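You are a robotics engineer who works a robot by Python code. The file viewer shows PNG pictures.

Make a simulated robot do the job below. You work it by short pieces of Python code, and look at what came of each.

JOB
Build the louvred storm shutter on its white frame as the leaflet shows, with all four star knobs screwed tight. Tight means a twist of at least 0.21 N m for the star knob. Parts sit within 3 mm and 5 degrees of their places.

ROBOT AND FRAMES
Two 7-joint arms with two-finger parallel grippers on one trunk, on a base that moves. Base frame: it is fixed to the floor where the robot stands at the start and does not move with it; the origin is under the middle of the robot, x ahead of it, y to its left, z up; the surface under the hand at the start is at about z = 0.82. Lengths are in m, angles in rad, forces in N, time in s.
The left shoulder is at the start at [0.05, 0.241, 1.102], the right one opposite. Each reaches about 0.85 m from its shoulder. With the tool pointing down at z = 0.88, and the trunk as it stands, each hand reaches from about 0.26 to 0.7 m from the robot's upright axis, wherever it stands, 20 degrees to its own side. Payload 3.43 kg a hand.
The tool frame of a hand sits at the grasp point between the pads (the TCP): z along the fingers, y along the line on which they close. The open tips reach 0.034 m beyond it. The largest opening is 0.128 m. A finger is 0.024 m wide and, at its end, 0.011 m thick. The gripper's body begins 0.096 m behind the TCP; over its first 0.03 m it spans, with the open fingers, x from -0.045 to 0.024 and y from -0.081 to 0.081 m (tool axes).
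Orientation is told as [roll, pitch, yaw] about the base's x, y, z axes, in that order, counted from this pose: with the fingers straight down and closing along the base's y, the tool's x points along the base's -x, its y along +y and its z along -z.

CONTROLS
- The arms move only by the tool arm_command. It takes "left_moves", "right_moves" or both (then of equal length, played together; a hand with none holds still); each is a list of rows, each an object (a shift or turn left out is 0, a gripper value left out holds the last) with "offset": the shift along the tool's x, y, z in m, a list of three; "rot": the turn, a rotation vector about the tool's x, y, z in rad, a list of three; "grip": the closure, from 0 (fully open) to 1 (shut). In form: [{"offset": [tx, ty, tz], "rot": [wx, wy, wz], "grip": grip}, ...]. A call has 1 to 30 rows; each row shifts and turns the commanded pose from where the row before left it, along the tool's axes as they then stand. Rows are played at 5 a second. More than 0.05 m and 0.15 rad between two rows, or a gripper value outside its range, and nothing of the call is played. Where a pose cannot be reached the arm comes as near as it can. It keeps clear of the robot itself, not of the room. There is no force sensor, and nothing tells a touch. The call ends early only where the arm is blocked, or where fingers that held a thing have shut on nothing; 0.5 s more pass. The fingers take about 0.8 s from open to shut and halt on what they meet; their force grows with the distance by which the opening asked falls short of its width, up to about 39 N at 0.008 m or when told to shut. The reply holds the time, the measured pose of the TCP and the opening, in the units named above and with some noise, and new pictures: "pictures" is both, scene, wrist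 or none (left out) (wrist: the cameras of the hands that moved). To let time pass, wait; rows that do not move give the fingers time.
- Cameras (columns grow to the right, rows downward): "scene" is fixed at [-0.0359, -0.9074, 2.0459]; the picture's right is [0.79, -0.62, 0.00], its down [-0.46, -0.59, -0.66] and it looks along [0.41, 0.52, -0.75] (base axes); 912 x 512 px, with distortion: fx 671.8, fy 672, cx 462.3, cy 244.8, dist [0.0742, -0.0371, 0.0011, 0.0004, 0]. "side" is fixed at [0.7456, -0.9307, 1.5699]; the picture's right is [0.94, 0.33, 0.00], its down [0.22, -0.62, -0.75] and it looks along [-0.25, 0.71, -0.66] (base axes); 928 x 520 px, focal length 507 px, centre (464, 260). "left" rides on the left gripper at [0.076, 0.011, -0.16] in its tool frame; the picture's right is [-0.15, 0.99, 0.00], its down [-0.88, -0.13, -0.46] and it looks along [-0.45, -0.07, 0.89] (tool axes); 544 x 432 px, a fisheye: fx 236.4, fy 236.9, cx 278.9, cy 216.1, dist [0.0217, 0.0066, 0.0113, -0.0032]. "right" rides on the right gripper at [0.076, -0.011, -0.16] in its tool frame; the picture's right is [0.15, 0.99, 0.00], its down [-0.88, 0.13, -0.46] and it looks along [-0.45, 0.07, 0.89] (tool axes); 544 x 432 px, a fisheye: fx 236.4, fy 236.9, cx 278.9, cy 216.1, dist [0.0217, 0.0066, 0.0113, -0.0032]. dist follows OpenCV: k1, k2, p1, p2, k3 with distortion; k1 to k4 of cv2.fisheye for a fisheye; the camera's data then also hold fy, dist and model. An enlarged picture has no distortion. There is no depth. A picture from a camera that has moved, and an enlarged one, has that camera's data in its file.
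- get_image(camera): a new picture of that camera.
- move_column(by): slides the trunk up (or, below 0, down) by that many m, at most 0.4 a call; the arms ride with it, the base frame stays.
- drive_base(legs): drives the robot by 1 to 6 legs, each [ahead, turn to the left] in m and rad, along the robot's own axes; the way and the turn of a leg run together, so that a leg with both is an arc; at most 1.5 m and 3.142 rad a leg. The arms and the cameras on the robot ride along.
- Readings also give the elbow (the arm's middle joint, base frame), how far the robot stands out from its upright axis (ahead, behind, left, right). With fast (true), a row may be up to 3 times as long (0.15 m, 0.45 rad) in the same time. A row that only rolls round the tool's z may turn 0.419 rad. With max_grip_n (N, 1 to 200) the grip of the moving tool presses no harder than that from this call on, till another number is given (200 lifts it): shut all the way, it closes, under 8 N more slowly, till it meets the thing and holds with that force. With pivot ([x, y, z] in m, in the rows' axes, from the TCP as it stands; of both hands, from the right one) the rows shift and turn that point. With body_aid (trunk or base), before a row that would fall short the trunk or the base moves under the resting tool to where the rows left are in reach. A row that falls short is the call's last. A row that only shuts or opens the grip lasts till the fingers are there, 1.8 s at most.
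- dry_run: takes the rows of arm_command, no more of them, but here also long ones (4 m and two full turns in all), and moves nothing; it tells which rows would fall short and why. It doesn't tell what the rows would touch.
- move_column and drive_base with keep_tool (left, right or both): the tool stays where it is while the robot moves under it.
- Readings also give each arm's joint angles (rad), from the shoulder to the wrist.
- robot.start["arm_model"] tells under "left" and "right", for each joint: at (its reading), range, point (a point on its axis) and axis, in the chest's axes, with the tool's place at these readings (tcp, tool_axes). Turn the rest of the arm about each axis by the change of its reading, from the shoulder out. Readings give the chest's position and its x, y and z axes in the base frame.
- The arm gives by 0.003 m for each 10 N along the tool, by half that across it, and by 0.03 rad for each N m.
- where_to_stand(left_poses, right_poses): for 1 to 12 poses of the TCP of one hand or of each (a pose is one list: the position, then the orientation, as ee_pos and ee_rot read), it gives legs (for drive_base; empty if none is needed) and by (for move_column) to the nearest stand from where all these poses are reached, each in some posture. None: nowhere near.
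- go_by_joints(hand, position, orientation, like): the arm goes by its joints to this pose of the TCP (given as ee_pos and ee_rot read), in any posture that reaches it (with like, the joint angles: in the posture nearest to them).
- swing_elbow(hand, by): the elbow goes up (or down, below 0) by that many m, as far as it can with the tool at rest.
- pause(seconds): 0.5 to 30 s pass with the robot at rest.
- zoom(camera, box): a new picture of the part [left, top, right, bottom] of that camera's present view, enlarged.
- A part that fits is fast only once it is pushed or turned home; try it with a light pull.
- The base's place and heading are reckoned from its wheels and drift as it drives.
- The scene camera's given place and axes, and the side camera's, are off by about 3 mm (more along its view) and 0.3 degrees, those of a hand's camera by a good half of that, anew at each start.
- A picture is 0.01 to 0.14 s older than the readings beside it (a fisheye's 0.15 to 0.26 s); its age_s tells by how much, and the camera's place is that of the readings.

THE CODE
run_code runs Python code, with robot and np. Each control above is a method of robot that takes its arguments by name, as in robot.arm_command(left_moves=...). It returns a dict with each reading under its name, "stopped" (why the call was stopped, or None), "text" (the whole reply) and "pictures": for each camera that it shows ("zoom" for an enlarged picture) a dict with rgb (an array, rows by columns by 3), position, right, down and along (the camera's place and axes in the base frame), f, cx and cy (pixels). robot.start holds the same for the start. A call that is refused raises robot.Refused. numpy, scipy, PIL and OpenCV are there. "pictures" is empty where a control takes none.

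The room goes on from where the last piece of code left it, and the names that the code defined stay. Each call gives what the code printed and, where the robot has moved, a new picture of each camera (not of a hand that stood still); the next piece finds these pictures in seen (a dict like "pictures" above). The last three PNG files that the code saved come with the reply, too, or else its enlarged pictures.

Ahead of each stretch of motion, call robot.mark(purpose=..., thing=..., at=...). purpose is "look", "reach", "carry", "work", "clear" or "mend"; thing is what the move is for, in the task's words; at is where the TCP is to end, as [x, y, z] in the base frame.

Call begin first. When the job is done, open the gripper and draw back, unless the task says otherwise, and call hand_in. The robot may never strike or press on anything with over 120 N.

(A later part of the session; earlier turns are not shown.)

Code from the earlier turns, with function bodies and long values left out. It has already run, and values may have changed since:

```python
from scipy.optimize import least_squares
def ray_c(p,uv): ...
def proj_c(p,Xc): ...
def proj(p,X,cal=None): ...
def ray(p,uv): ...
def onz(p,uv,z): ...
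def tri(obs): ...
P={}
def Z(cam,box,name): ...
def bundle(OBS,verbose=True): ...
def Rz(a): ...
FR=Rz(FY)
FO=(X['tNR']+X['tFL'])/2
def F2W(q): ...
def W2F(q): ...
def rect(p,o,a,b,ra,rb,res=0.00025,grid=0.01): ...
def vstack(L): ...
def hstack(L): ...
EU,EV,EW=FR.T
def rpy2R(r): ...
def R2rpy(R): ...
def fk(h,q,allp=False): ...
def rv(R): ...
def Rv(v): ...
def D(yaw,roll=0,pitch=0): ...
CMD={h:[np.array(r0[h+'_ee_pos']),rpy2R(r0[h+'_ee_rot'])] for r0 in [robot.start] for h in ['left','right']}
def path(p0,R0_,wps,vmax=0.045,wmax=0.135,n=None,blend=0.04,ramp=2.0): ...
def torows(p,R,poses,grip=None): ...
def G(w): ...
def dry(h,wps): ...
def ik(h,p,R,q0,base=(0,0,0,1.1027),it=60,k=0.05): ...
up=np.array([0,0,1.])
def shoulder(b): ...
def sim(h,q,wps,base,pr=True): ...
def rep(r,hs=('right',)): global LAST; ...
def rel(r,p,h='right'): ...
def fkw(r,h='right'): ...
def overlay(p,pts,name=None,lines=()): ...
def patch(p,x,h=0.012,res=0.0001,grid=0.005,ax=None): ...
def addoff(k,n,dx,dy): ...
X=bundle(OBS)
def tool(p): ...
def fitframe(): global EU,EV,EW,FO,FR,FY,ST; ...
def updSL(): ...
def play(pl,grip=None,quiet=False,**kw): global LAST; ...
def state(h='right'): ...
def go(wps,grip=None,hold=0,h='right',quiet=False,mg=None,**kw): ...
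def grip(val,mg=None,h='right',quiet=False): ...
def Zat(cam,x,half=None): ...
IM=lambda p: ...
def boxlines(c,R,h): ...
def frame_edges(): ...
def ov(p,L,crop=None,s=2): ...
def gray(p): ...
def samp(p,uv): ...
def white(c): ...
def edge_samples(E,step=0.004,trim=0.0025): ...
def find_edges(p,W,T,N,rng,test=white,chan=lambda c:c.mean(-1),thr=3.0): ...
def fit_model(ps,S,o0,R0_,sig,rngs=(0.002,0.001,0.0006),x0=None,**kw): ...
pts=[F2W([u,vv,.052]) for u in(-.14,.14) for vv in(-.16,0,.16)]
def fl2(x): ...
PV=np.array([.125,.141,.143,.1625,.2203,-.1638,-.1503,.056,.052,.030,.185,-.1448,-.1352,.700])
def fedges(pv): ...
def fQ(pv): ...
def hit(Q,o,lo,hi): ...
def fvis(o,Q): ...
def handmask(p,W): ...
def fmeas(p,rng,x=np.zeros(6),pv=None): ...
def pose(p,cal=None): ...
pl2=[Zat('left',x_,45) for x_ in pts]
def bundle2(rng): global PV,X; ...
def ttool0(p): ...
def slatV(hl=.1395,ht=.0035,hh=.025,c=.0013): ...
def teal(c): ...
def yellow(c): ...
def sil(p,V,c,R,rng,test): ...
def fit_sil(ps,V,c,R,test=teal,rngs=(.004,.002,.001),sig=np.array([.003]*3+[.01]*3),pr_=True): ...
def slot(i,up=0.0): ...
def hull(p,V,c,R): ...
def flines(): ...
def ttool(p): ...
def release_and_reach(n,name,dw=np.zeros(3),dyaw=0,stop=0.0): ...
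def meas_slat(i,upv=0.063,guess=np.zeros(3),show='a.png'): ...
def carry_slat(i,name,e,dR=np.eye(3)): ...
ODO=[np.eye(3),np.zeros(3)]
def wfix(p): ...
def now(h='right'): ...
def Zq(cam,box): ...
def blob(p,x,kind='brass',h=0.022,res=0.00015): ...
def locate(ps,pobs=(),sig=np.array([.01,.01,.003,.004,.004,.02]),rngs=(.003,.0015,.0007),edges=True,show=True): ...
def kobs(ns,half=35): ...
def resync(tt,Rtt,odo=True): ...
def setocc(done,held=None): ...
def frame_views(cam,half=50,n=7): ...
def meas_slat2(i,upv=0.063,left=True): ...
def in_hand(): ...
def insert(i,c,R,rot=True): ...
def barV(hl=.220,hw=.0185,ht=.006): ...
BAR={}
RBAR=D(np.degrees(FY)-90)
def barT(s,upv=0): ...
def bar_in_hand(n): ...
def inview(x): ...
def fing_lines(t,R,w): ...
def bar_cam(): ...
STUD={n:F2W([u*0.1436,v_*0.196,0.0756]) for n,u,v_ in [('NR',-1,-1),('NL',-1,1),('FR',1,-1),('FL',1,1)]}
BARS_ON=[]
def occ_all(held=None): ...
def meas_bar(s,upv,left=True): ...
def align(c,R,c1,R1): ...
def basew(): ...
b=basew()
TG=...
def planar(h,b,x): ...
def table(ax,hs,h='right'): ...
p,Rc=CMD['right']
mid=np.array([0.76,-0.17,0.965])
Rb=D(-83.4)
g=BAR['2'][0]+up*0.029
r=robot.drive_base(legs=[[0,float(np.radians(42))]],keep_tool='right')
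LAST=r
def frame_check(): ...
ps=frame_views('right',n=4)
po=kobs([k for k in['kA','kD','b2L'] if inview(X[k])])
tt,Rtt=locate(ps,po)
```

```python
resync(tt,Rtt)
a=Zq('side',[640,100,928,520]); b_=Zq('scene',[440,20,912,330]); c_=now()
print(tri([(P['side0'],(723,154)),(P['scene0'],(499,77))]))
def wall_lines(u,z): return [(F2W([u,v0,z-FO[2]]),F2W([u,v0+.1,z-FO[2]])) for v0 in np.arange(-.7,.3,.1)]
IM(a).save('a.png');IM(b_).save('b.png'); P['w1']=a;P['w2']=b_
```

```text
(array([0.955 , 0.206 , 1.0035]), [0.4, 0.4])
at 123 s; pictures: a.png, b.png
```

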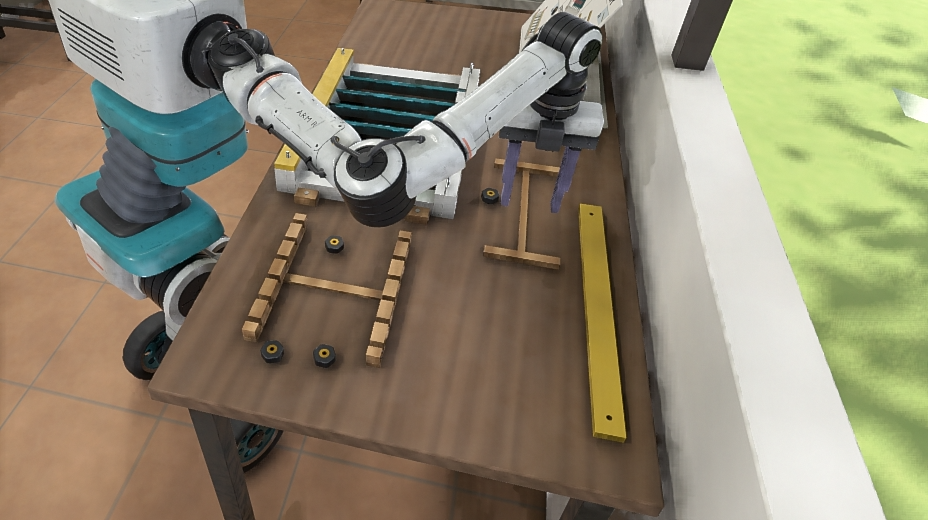

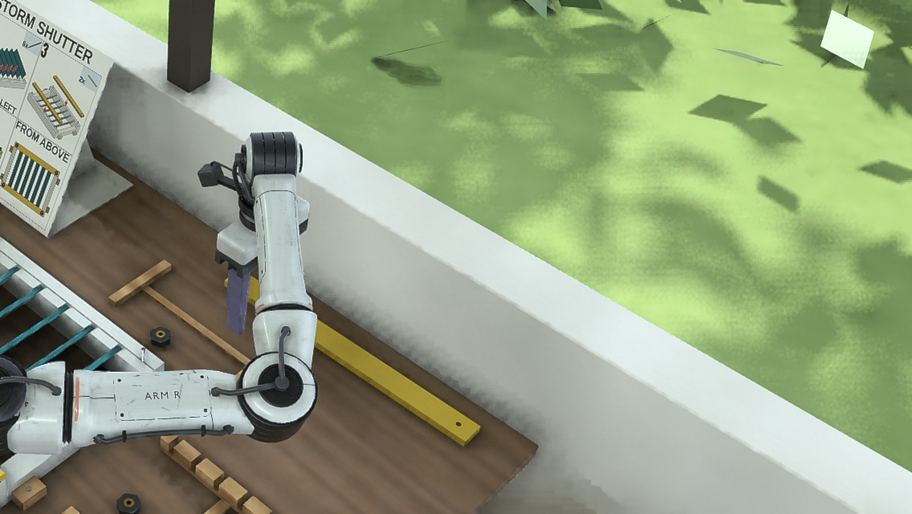

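```python
print(W2F(BAR['2'][0]))
hstack([rect(P[k],F2W([0,0,1.0035-FO[2]]),EU,EV,(.44,.53),(-.36,-.18),res=.0003) for k in('w1','w2')]+[rect(P[k],F2W([0,0,0]),EU,EV,(.40,.49),(-.36,-.18),res=.0003) for k in('w1','w2')]).save('a.png')
p=Zat('side',tt+up*.11); p2=Zat('scene',tt+up*.11)
L=boxlines(tt+Rtt@[0,0,-.111],Rtt,[.024,.081,.015])
hstack([ov(p,L,(tt+up*.11,380),1),ov(p2,L,(tt+up*.11,380),1)]).save('b.png')
```

```text
[ 0.3966 -0.3592  0.0055]
at 123 s; pictures: a.png, b.png
```

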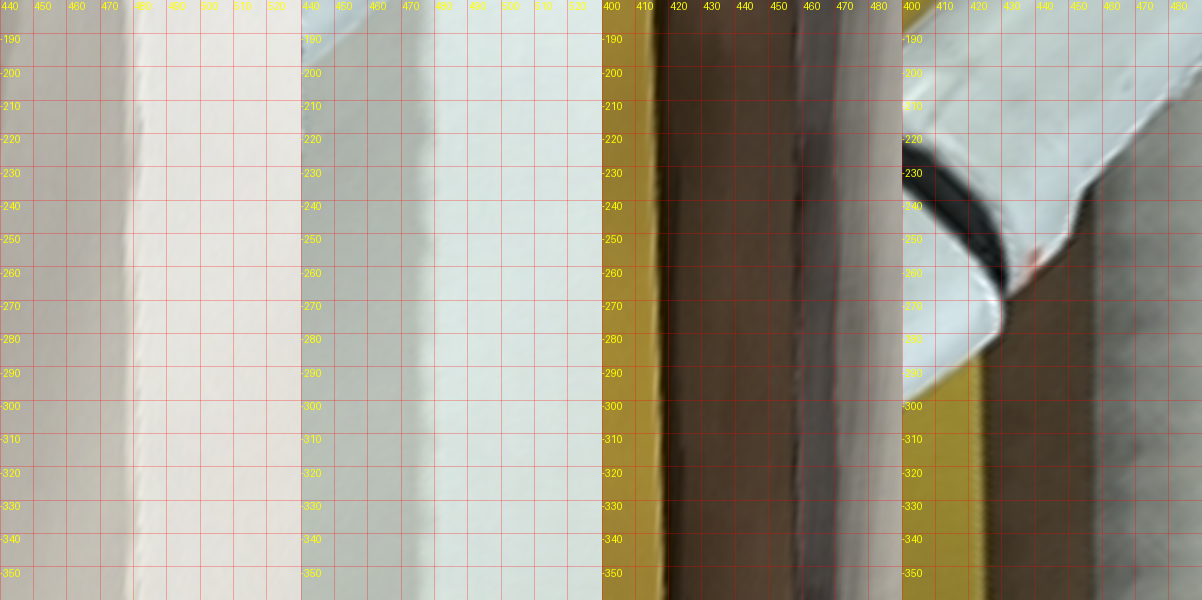

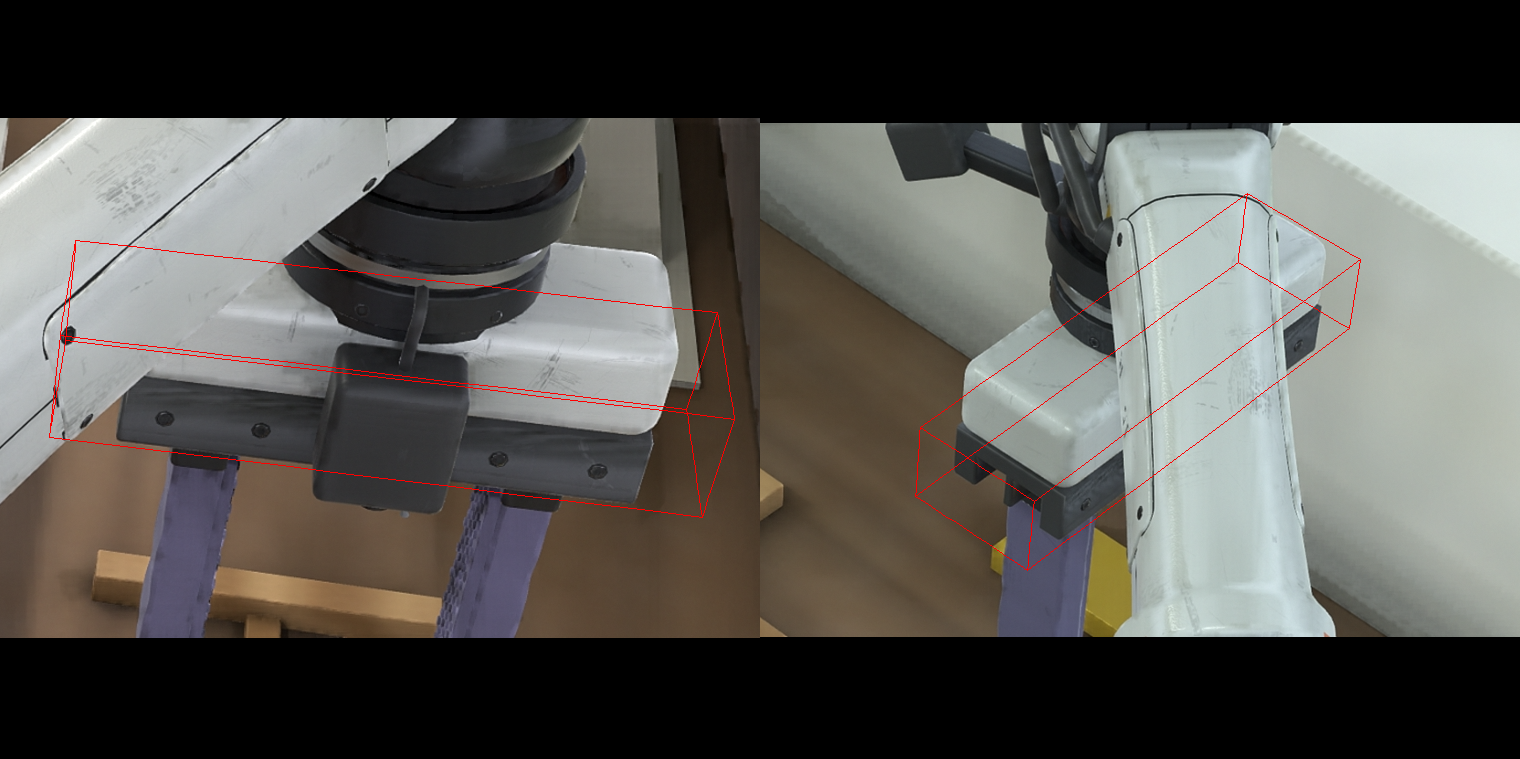

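```python
g=BAR['2'][0]+up*0.029; Rb=D(-83.4)
r=dry('right',[(g+up*.07-EU*.003,Rb),(g,Rb),(g+up*.1-EU*.01,Rb),(barT(1,.1),RBAR),(barT(1,.029),RBAR)]); assert 'every row' in r['text']
robot.mark(purpose='reach',thing='second yellow bar',at=g.tolist())
go([(g+up*.07-EU*.003,Rb,.035),(g+up*.005,Rb)],hold=2,vmax=.03)
bt,bR=bar_cam()
a,R_=ttool(now()); print(a)
p=Zat('side',BAR['2'][0]); ov(p,fing_lines(a,R_,.062),(BAR['2'][0],400),2).save('b.png')
```

```text
every row is in reach
t 125.5 stopped None chest [0.0791, -0.158, 1.102]
  right [ 0.8904 -0.2353  0.8596] [  0.16   0.04 -83.62] open 0.0622 q [1.529, 1.648, -1.566, 0.885, -1.545, 1.541, -1.285] | err mm [ 0.3 -0.5 -1.2] mrad [ 0.9 -2.6 -3.8]
  sil n [79, 132, 89] med px 0.11 x [-0.   -0.44  2.83  0.01 -1.24 -3.53] sd [0.1  0.04 0.36 2.   4.76 0.57]
bar in tool [-0.    -0.442 32.825] [ 0.0059 -1.2437 -3.5256]
[ 0.8914 -0.2351  0.8594]
at 126 s; pictures: scene, right, side, b.png
```

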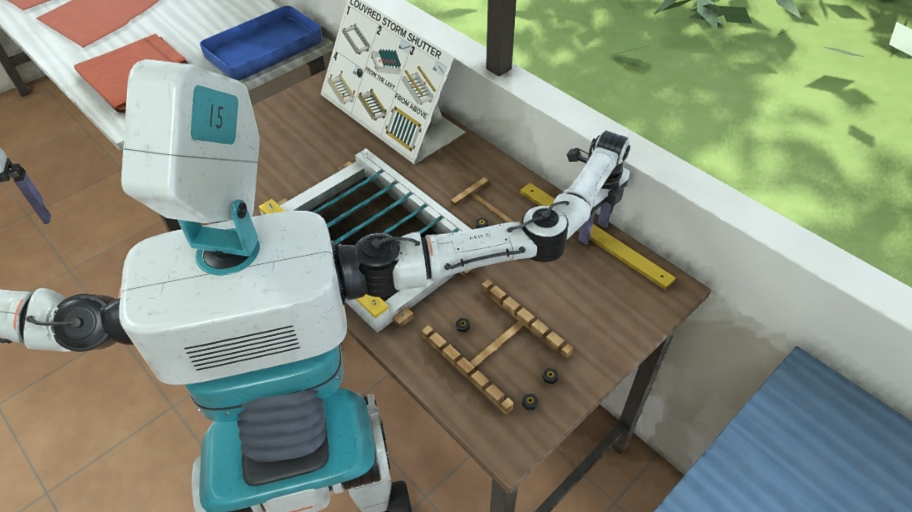

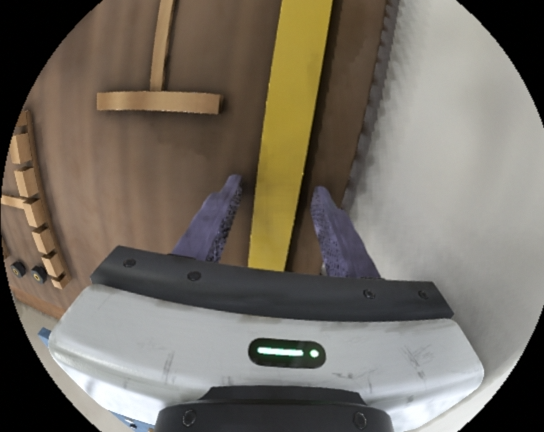

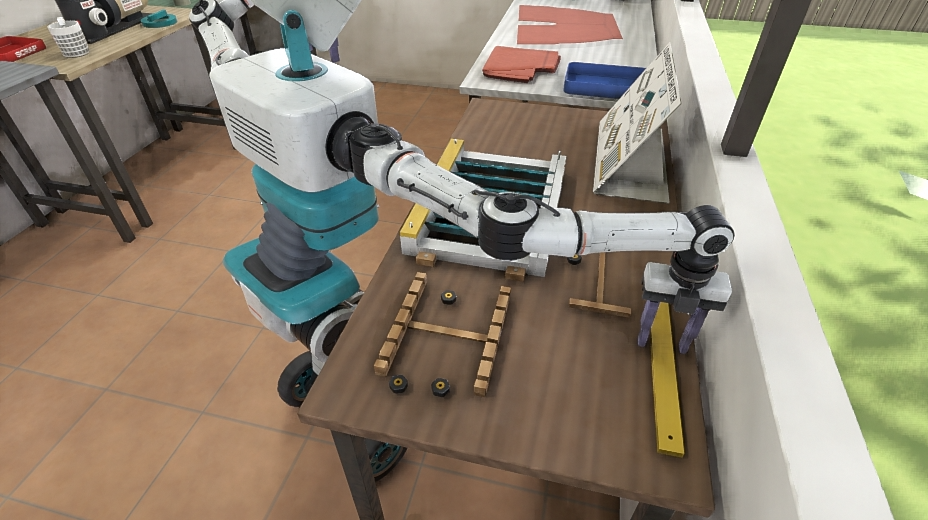

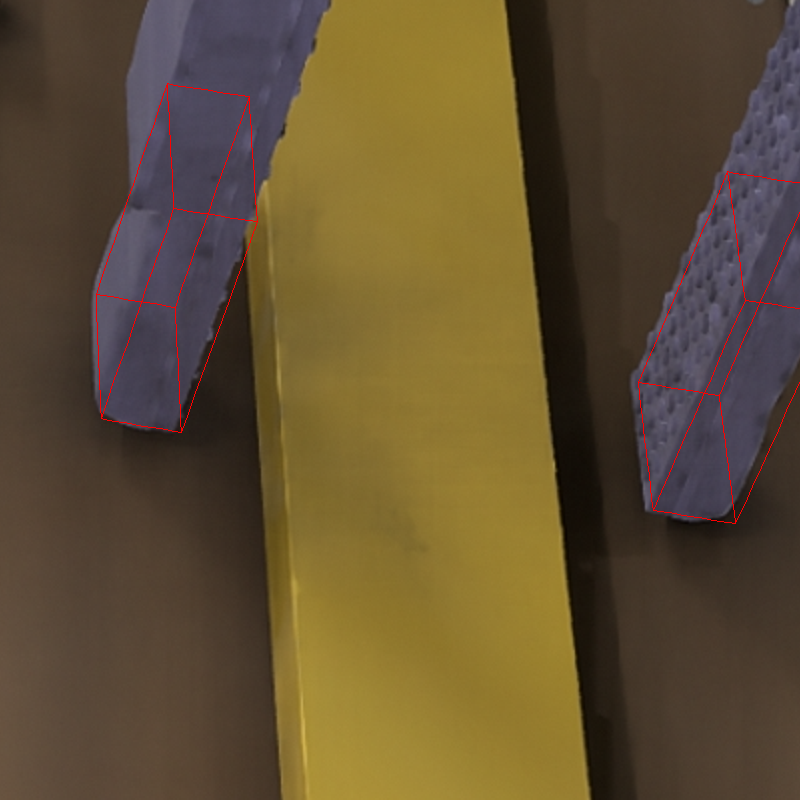

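```python
p,R=CMD['right']; q=(p+R@[0,-0.0004,0.0035],R)
play({'right':[q]},{'right':{0:G(0.046)}},quiet=True)
grip(1.0); bt,bR=bar_cam(); assert bt[2]<.032 and LAST['right_opening']>.033
p,R=CMD['right']
robot.mark(purpose='carry',thing='second yellow bar',at=barT(1,.029).tolist())
go([(p+up*.105-EU*.01,R,.04),(barT(1,.029+.075),RBAR,.03),(barT(1,bt[2]+.031),RBAR)],hold=2,vmax=.04)
c,R=meas_bar(1,.030,left=False)
```

```text
t 127.2 stopped None chest [0.0791, -0.158, 1.102]
  right [ 0.8882 -0.2348  0.8562] [  0.14   0.12 -83.64] open 0.0361 q [1.524, 1.648, -1.573, 0.885, -1.536, 1.531, -1.286] | err mm [-1.4  0.1 -1.1] mrad [ 2.3 -2.3 -4.1]
  sil n [79, 114, 72] med px 0.13 x [ 0.    0.01 -0.25 -0.   -0.44 -3.87] sd [0.1  0.05 0.42 2.   5.2  0.66]
bar in tool [ 0.      0.0129 29.7524] [-0.0006 -0.4405 -3.8666]
t 130.9 stopped None chest [0.0805, -0.1581, 1.1025]
  right [0.6034 0.0988 0.9399] [  0.17   0.25 -84.24] open 0.0361 q [1.665, 1.192, -1.461, 1.761, -1.501, 1.754, 0.066] | err mm [-0.1  0.6  0.3] mrad [ 4.6 -2.6  3.5]
  locate n [26, 12] pts [] med 0.46 x [-0.02  0.22  0.05 -0.03  0.71 -3.66] sd [3.98 1.44 2.85 3.95 3.85 2.02]
  tool in frame [144.6841   0.9149 118.5115] [-1.7  4.7 -2.7]
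  sil n [49, 60, 68, 106, 67, 0] med px 0.41 x [ 0.99 -0.07  1.94  1.7  -3.33 -3.24] sd [0.24 0.06 0.16 3.79 0.75 0.56]
  bar err (frame axes) [ 0.96  2.05 -0.03] [-0.   1.4 -5.9]
   hole - stud [-0.09  2.06  6.25]
   hole - stud [2.22 2.06 5.7 ]
at 131 s; pictures: scene, right, side, a.png
```

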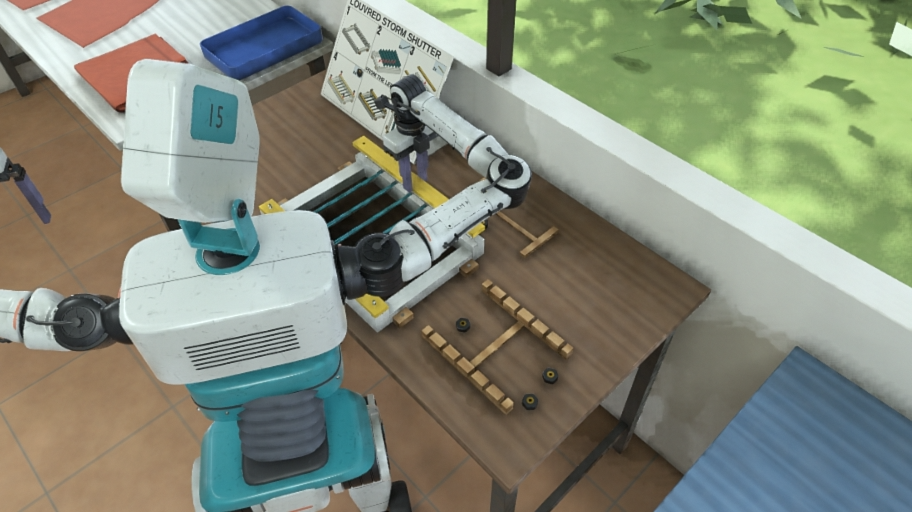

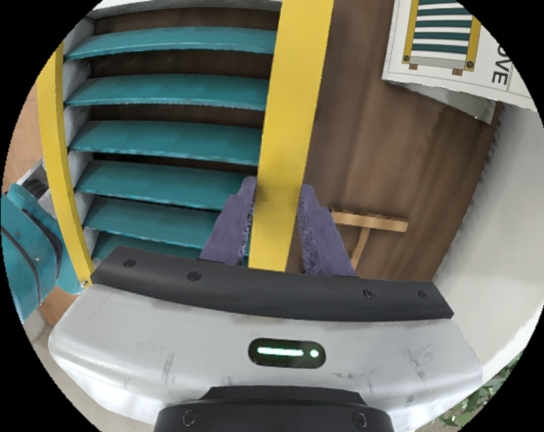

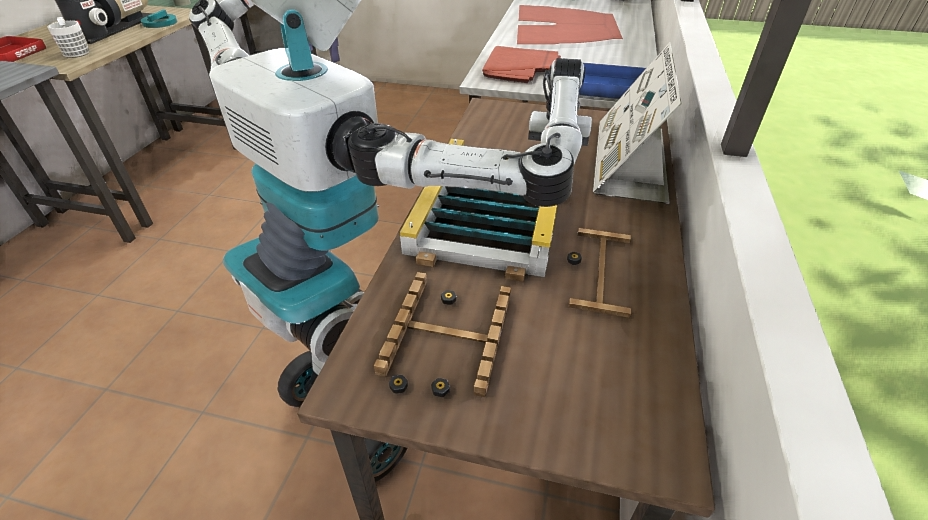

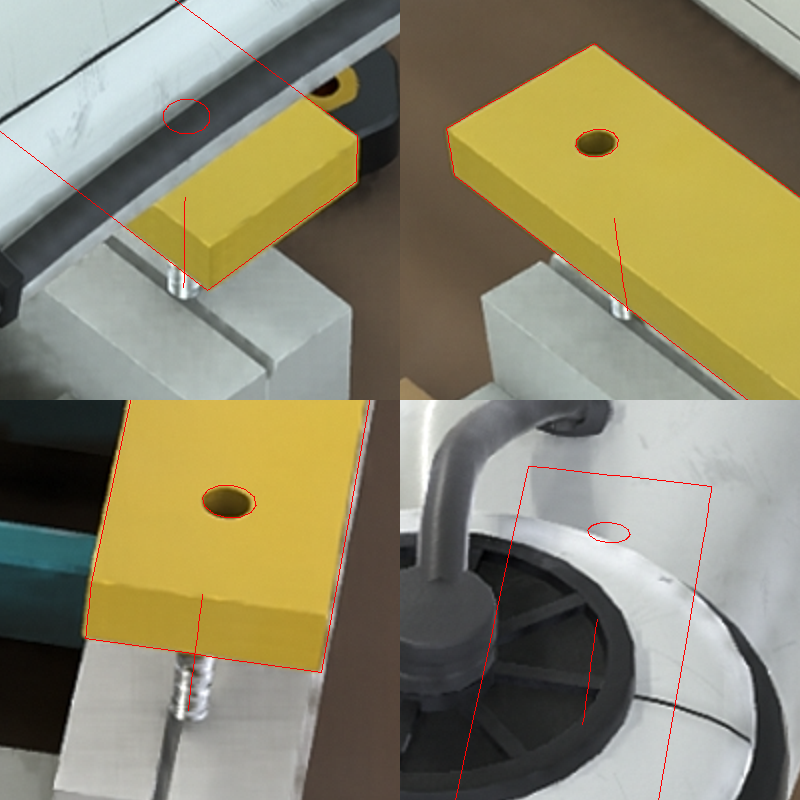

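```python
def meas_bar_fixed(s,upv):
    c0=barT(s,upv); V=barV(.220,.0184); a,R_=ttool(now()); ps=[];ms=[]
    for cam in('scene','side'):
        for vv in(-1,1): ps.append(Zat(cam,c0+vv*EV*.15)); ms.append(c0+vv*EV*.2)
    c,R=fit_sil(ps,V,a+R_@bt,R_@bR,test=yellow,rngs=(.004,.002,.001),sig=np.array([.004,.004,.002,.003,.003,.006]))
    print('  bar err (frame axes)',np.round(FR.T@(c-c0)*1000,2),np.round(rv(RBAR.T@R)*1000,1))
    for sx in(1,-1): print('   hole - stud',np.round(W2F(c+R@[sx*.196,0,.006])*1000-[s*143.6,sx*196,75.6],2))
    I=[]
    for p,m in zip(ps,ms):
        L=hull(p,V,c,R)
        for sx in(1,-1):
            an=np.linspace(0,2*np.pi,13); C=[c+R@[sx*.196+.0042*np.cos(a),.0042*np.sin(a),-.006] for a in an]; L+=list(zip(C,C[1:]))
        I.append(ov(p,L,(m-up*.01,200),2))
    hstack(I).save('a.png'); return c,R
c,R=meas_bar_fixed(1,.030)
def circ(c,r,n=16,R=np.eye(3)):
    C=[c+R@[r*np.cos(a),r*np.sin(a),0] for a in np.linspace(0,2*np.pi,n+1)]; return list(zip(C,C[1:]))
def studL(x_): return circ(x_,.002)+circ(x_-up*.024,.003)
vstack([hstack([ov(p,studL(STUD[n]),(STUD[n]-up*.012,160),4) for p,n in row]) for row in [[(P['s2'],'FL'),(P['c1'],'FL'),(pl2[5],'FL'),(P['s3'],'FR'),(P['c10'],'FR')],[(P['s2'],'NL'),(P['c1'],'NL'),(P['l2'],'NL'),(P['s1'],'NR'),(P['l1'],'NR')]]]).save('b.png')
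```

```text
sil n [70, 105, 67, 0] med px 0.28 x [ 0.35 -0.79  0.2   1.16 -2.28  3.68] sd [0.24 0.14 0.25 2.88 0.73 0.72]
  bar err (frame axes) [0.27 1.18 0.91] [-1.3  2.  -6.5]
   hole - stud [-0.89  1.18  7.3 ]
   hole - stud [1.66 1.19 6.52]
at 131 s; pictures: a.png, b.png
```

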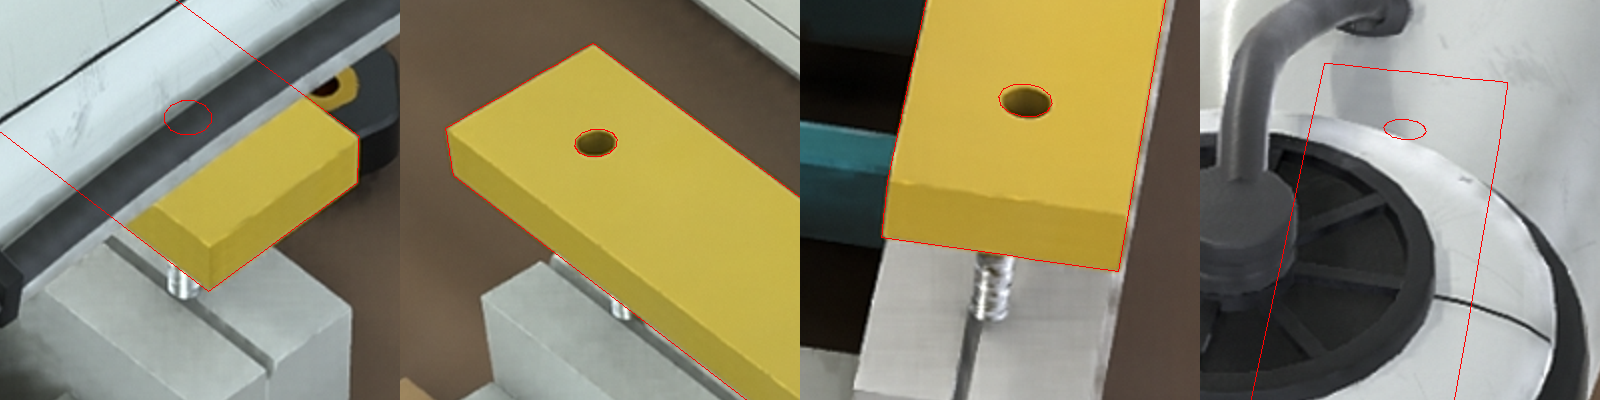

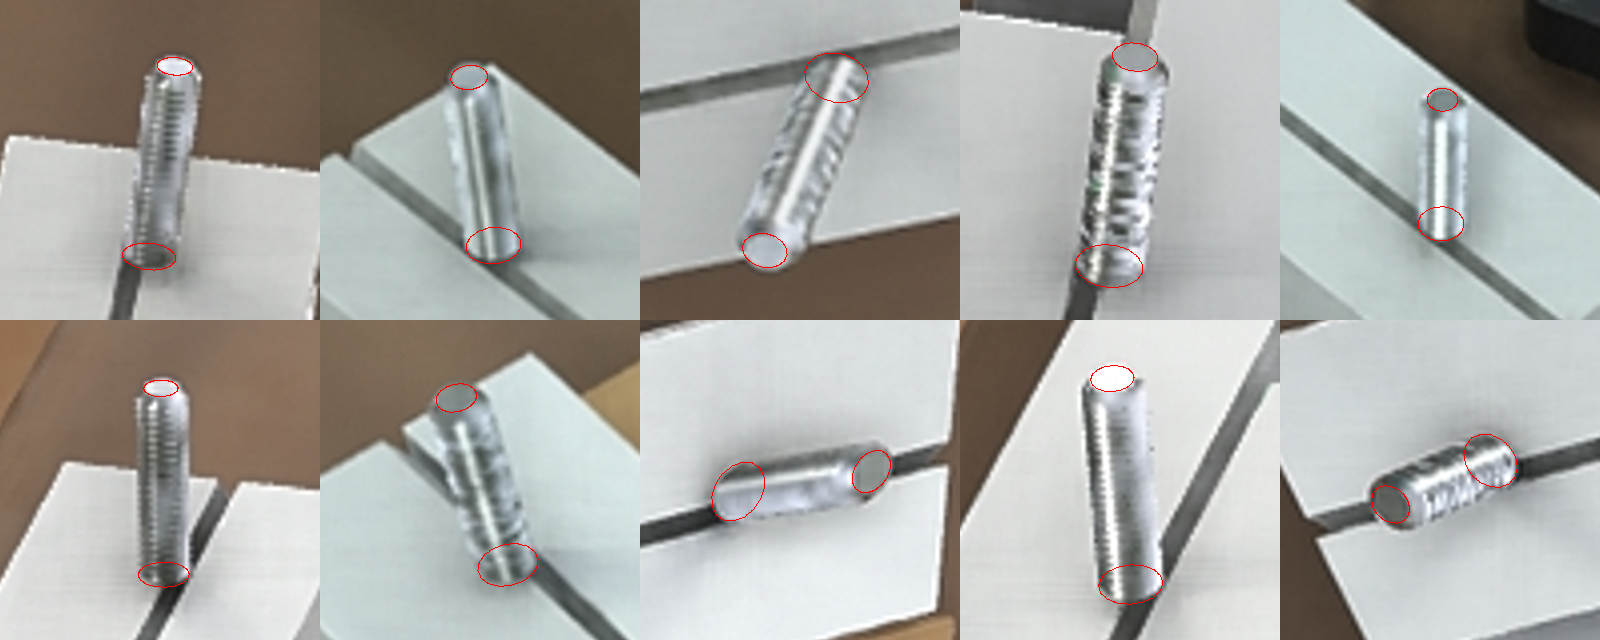

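```python
p,Rc=CMD['right']; q=(p+barT(1,.0265)-c,Rc@Rv(-0.65*rv(RBAR.T@R))); play({'right':[q,q,q]})
c,R=meas_bar_fixed(1,.0265)
```

```text
t 131.6 stopped None chest [0.0805, -0.1581, 1.1025]
  right [0.6025 0.0981 0.9358] [  0.09   0.24 -84.73] open 0.0361 q [1.658, 1.199, -1.463, 1.773, -1.504, 1.747, 0.079] | err mm [-0.8  1.1  0.6] mrad [ 5.6 -1.8 -0.9]
  sil n [72, 106, 66, 0] med px 0.23 x [-0.49 -1.13 -0.17 -0.13 -2.7   3.26] sd [0.25 0.14 0.25 2.9  0.73 0.76]
  bar err (frame axes) [-1.06 -0.3   0.67] [-1.1  1.3  1.7]
   hole - stud [-0.62 -0.29  3.43]
   hole - stud [-1.29 -0.29  2.91]
at 132 s; pictures: scene, right, side, a.png
```

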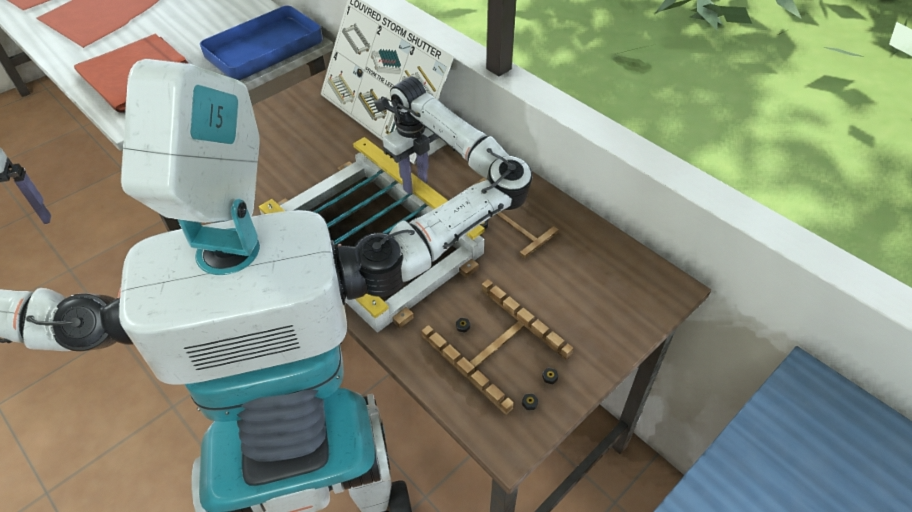

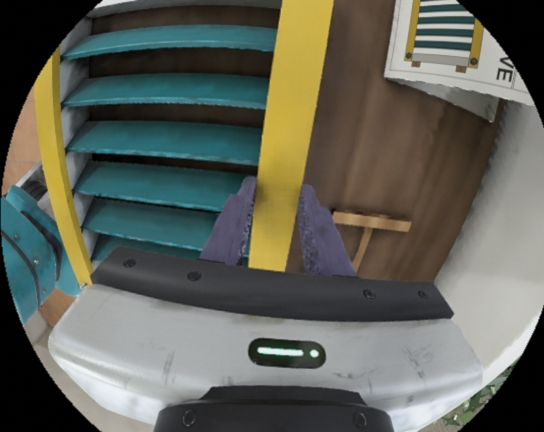

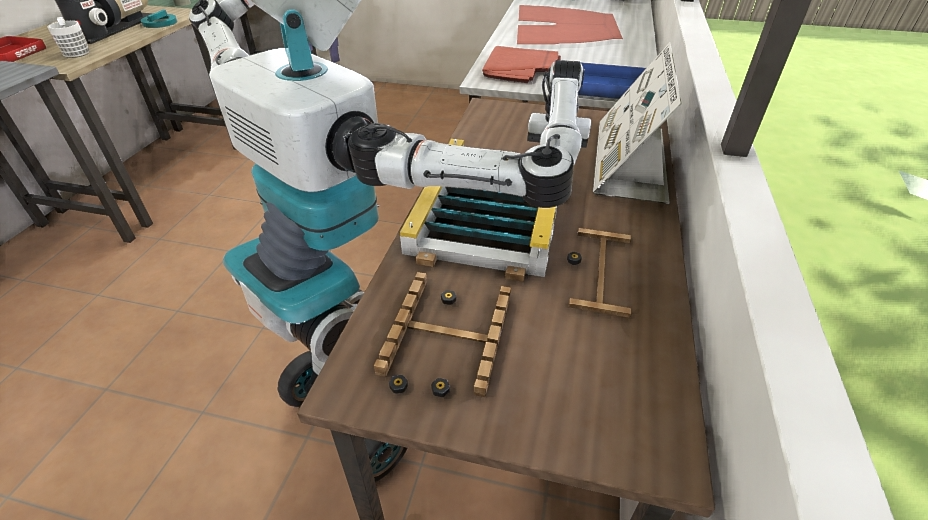

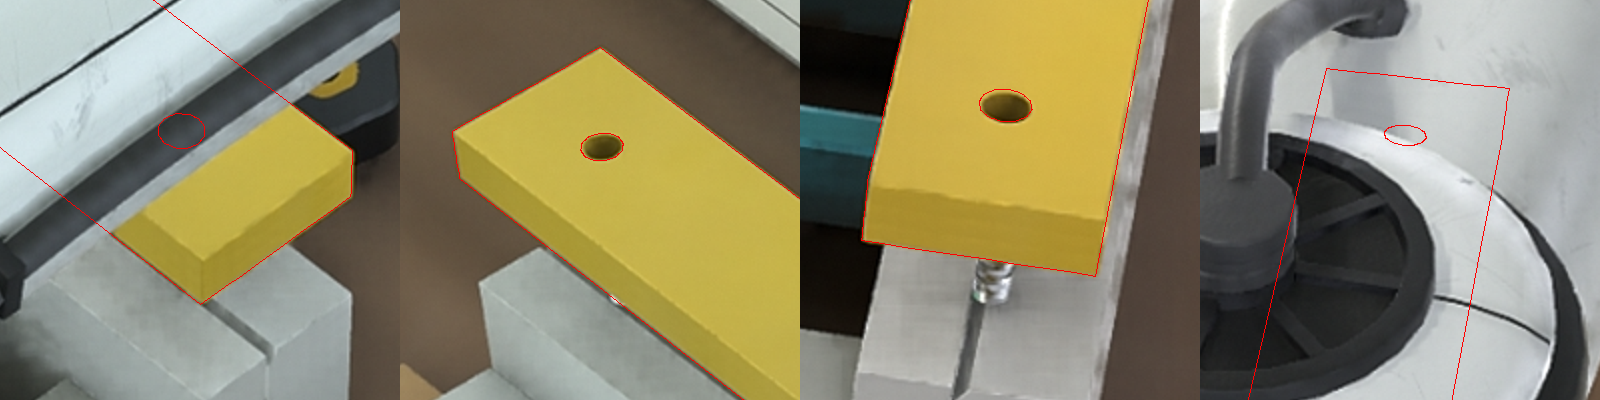

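```python
p,Rc=CMD['right']; p0=p+FR@[0.0006,0.0002,-0.0015]; p1=p0-up*.0065
play({'right':[(p0,Rc),((p0+p1)/2,Rc),(p1,Rc),(p1,Rc)]})
c,R=meas_bar_fixed(1,.019)
hz=[W2F(c+R@[sx*.196,0,.006])[2]-.0756 for sx in(1,-1)]
if max(hz)<-0.0025:
    go([(p1-up*(W2F(c)[2]-.0576+.0003),Rc)],vmax=.007,ramp=1,hold=1)
    c,R=meas_bar_fixed(1,0)
```

```text
t 132.7 stopped None chest [0.0805, -0.1582, 1.1025]
  right [0.6038 0.0987 0.9269] [  0.18   0.25 -84.78] open 0.0361 q [1.642, 1.203, -1.468, 1.773, -1.515, 1.726, 0.073] | err mm [-0.1  1.4 -0.3] mrad [ 5.9 -3.5 -1.7]
  sil n [68, 100, 68, 0] med px 0.22 x [-0.96 -1.01 -0.93  0.99 -1.8   2.53] sd [0.24 0.13 0.24 2.88 0.73 0.7 ]
  bar err (frame axes) [ 0.48 -0.28  0.04] [-1.6  2.4  1.8]
   hole - stud [ 0.95 -0.26 -4.49]
   hole - stud [ 0.23 -0.26 -5.43]
t 133.8 stopped None chest [0.0804, -0.1582, 1.1026]
  right [0.604  0.0976 0.9079] [  0.18   0.16 -84.74] open 0.0361 q [1.604, 1.21, -1.482, 1.785, -1.538, 1.684, 0.075] | err mm [0.  0.3 0.1] mrad [ 4.4 -3.6 -1. ]
  sil n [64, 99, 73, 0] med px 0.19 x [-0.12 -1.63 -1.16  0.33 -2.85  3.49] sd [0.23 0.13 0.24 2.89 0.74 0.72]
  bar err (frame axes) [-0.09 -0.63  0.28] [-2.3 -0.2  2. ]
   hole - stud [  0.42  -0.63 -23.76]
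   hole - stud [ -0.37  -0.63 -23.68]
at 134 s; pictures: scene, right, side, a.png
```

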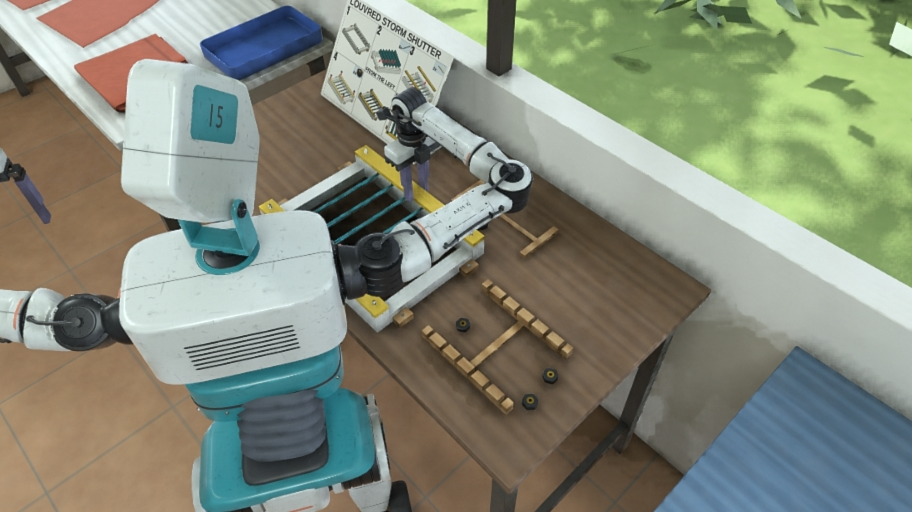

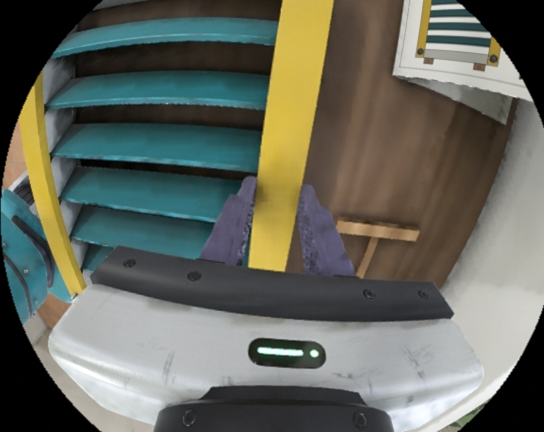

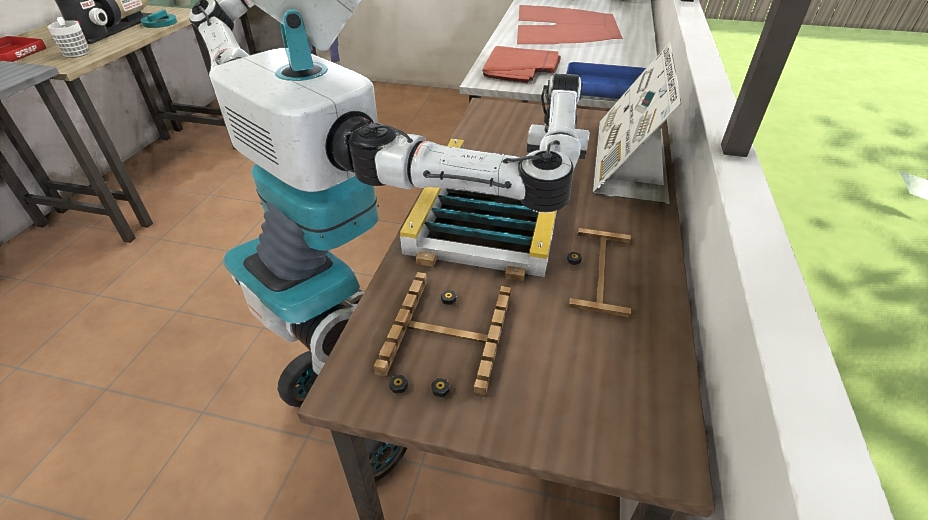

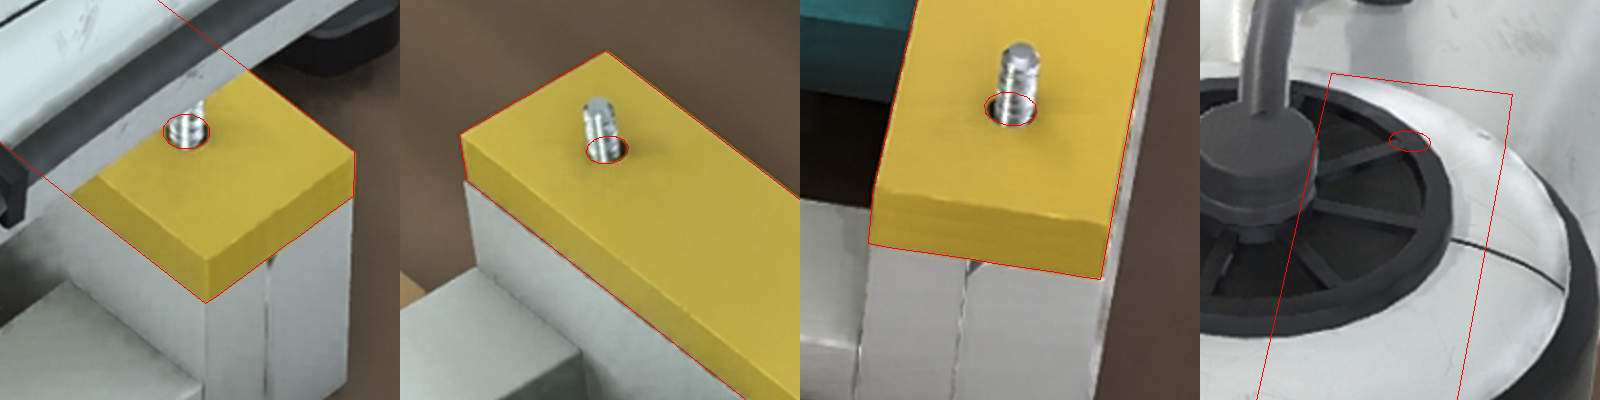

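```python
BARS_ON[:]=[-1,1]
def knobV(a0):
    # outline of the star body (top 0, down to -0.012), lobes at a0+60k
    V=[]
    for k in range(6):
        a=np.radians(a0+60*k); cc=.0107*np.array([np.cos(a),np.sin(a)])
        for d in(-30,-10,10,30): V.append(cc+.0053*np.array([np.cos(a+np.radians(d)),np.sin(a+np.radians(d))]))
    return np.array(V)
def knobL(x_,a0,dz=-0.001):
    V=[np.array(x_)+[*q,dz] for q in knobV(a0)]; return list(zip(V,V[1:]+V[:1]))+circ(np.array(x_),.0032)
KA={'kA':10.,'kB':28.,'kC':4.,'kD':-4.}
hstack([ov(P[k],knobL(X[n],KA[n]),(X[n],160),s) for n,k,s in [('kA','r3',4),('kB','r7',3),('kC','r2',4),('kD','s3',3)]]+[ov(po[1][0],knobL(X['kD'],KA['kD']),(X['kD'],160),2)]).save('b.png')
```

```text
at 134 s; pictures: b.png
```

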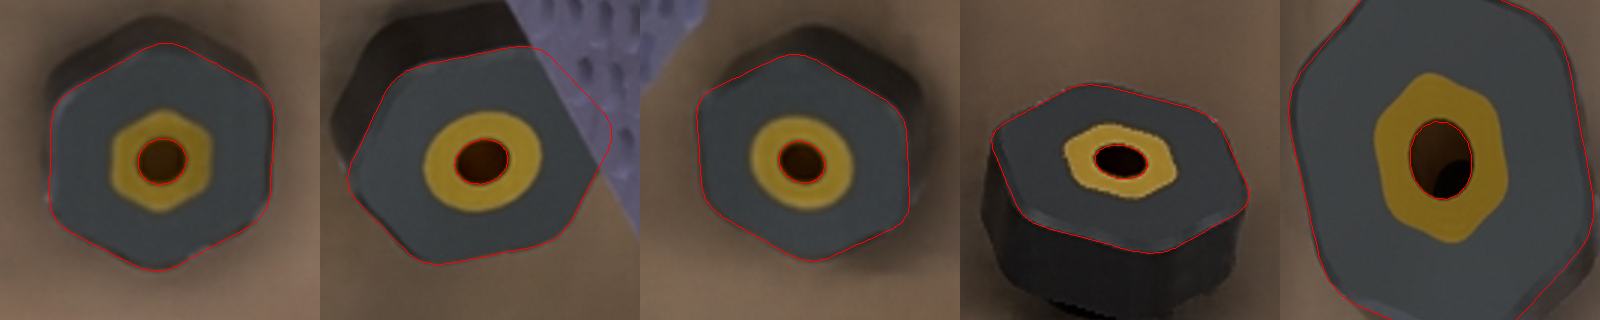

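```python
KZ=0.021
p,Rc=CMD['right']; g=X['kD']+up*KZ; Rk=D(-64)
r=dry('right',[(p+up*.05,Rc),(g+up*.085,Rk),(g,Rk),(g+up*.11,Rk),(STUD['FL']+up*.08,D(56)),(STUD['FL']+up*.028,D(56))]); assert 'every row' in r['text']
robot.mark(purpose='clear',thing='second yellow bar',at=(p+up*.05).tolist())
grip(G(0.052),quiet=True)
robot.mark(purpose='reach',thing='first star knob',at=g.tolist())
go([(p+up*.05,Rc,.025),(g+up*.085,Rk,.03),(g+up*.002,Rk)],hold=2,vmax=.035)
def knob_in_hand(z=None,h='right',a0=0,show='a.png'):
    p=Zq(h,[240,175,320,255] if h=='right' else [238,175,318,255]); a,R_=TT[h](p); z=KZ if z is None else z
    b=blob(p,a+R_@[0,0,z]); k=R_.T@(b-a); print('  knob in tool',np.round(k*1000,2))
    ov(p,knobL(b,np.degrees(R2rpy(R_)[2])+a0),s=1).save(show); return k
TT={'right':ttool}
a,R_=ttool(now()); print(a); k=knob_in_hand(a[2]-X['kD'][2])
```

```text
every row is in reach
t 137.3 stopped None chest [0.0804, -0.1582, 1.1025]
  right [ 0.6945 -0.0486  0.8616] [  0.26   0.02 -64.22] open 0.0522 q [1.482, 1.663, -1.508, 1.834, -1.573, 1.543, -0.689] | err mm [ 0.7  1.  -0.1] mrad [ 2.3 -3.9 -3.8]
[ 0.6954 -0.0481  0.8614]
  knob in tool [ 1.82 -0.32 22.68]
at 137 s; pictures: scene, right, side, a.png
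```

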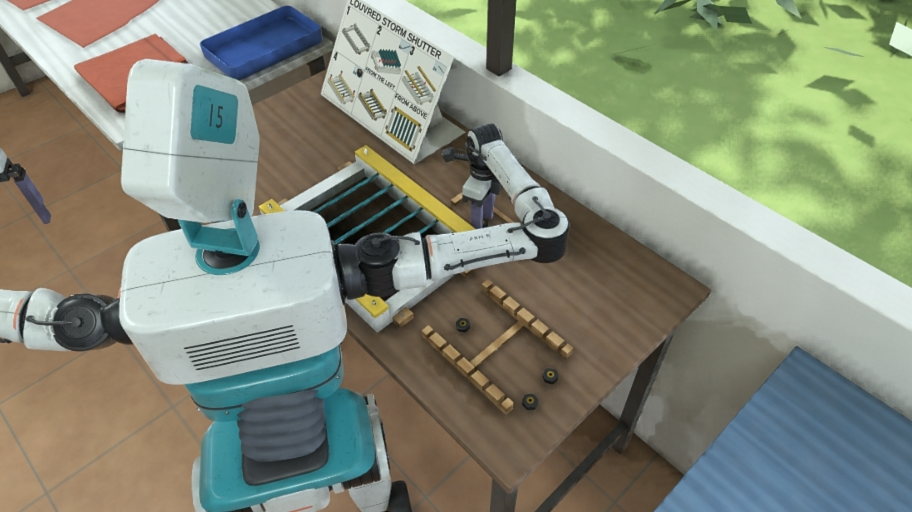

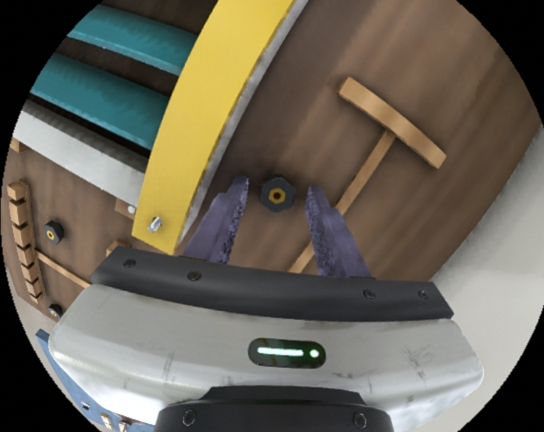

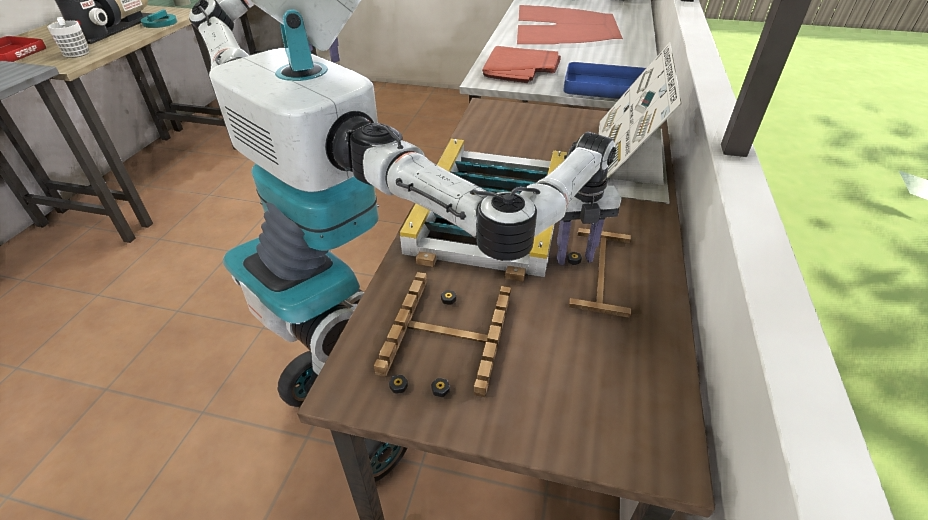

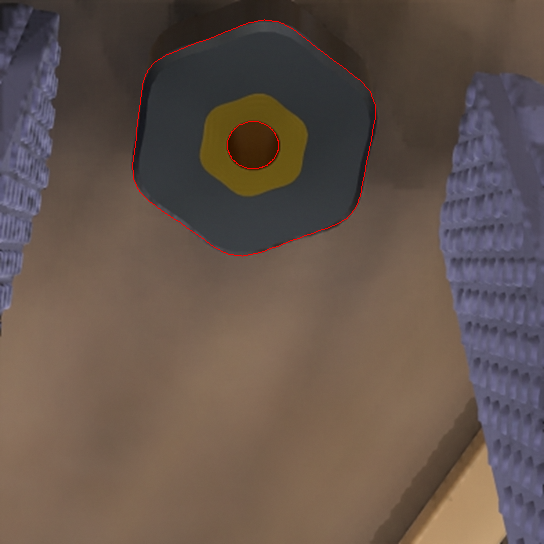

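```python
occ_all(); ps=frame_views('right',n=4); po=kobs([k for k in['kA','kD'] if inview(X[k])])
tt,Rtt=locate(ps,po,sig=np.array([.003,.003,.002,.004,.004,.006])); k=Rtt.T@(X['kD']-tt); print(k*1000)
assert np.abs(k-[0,0,KZ]).max()<.004
p,R=CMD['right']; q=(p+R@((k-[0,0,KZ])*[.85,.85,1]),R)
play({'right':[q]},{'right':{0:G(0.038)}},quiet=True,max_grip_n=14)
grip(1.0)
ps=frame_views('right',n=4); po=kobs([k for k in['kA'] if inview(X[k])])
tt,Rtt=locate(ps,po,sig=np.array([.003,.003,.002,.004,.004,.006])); kz=tt[2]-X['kD'][2]; k=knob_in_hand(kz)
assert .026<LAST['right_opening']<.031
p,R=CMD['right']; Rs=D(56); S=STUD['FL']
robot.mark(purpose='carry',thing='first star knob',at=(S+up*(kz+.016)).tolist())
go([(p+up*.105,R,.035),(S+up*(kz+.018+.035),Rs,.02),(S+up*(kz+.018+.008)-Rs@[k[0],k[1],0],Rs)],hold=2,vmax=.04,wmax=.145)
k=knob_in_hand(kz)
vstack([IM(Zat(cam,S+up*.01,50)) for cam in('scene','side')]).save('b.png')
```

```text
kA [2.5 4.1 0. ]
kD [0.6 3.  0. ]
  locate n [50, 26] pts [-0.  -0.  -0.   0.1] med 0.1 x [-0.81 -2.73  0.83 -0.78  1.19 -1.97] sd [0.22 0.24 0.65 2.12 2.67 0.95]
[ 1.4318 -0.2172 23.5063]
t 139.8 stopped None chest [0.0804, -0.1582, 1.1025]
  right [ 0.6923 -0.0484  0.8589] [  0.19  -0.02 -64.27] open 0.0301 q [1.477, 1.66, -1.51, 1.836, -1.574, 1.534, -0.684] | err mm [-0.9  0.2 -0.4] mrad [ 1.1 -3.2 -4.7]
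kA [0.4 1.9 0. ]
  locate n [48, 26] pts [ 0.  -0.1] med 0.1 x [ 0.19 -1.37  0.73  0.7  -0.38 -0.63] sd [0.86 0.6  0.95 2.9  3.34 2.57]
  knob in tool [-0.29  0.1  20.65]
t 144.7 stopped None chest [0.0805, -0.1582, 1.103]
  right [0.5859 0.2943 0.9443] [-0.04 -0.18 56.11] open 0.0301 q [1.658, 0.51, -1.454, 0.894, -1.613, 1.74, -2.578] | err mm [1.5 1.4 0.8] mrad [ 2.2 -2.4  1.9]
  knob in tool [17.8   1.69 20.6 ]
at 145 s; pictures: scene, right, side, a.png, b.png
```

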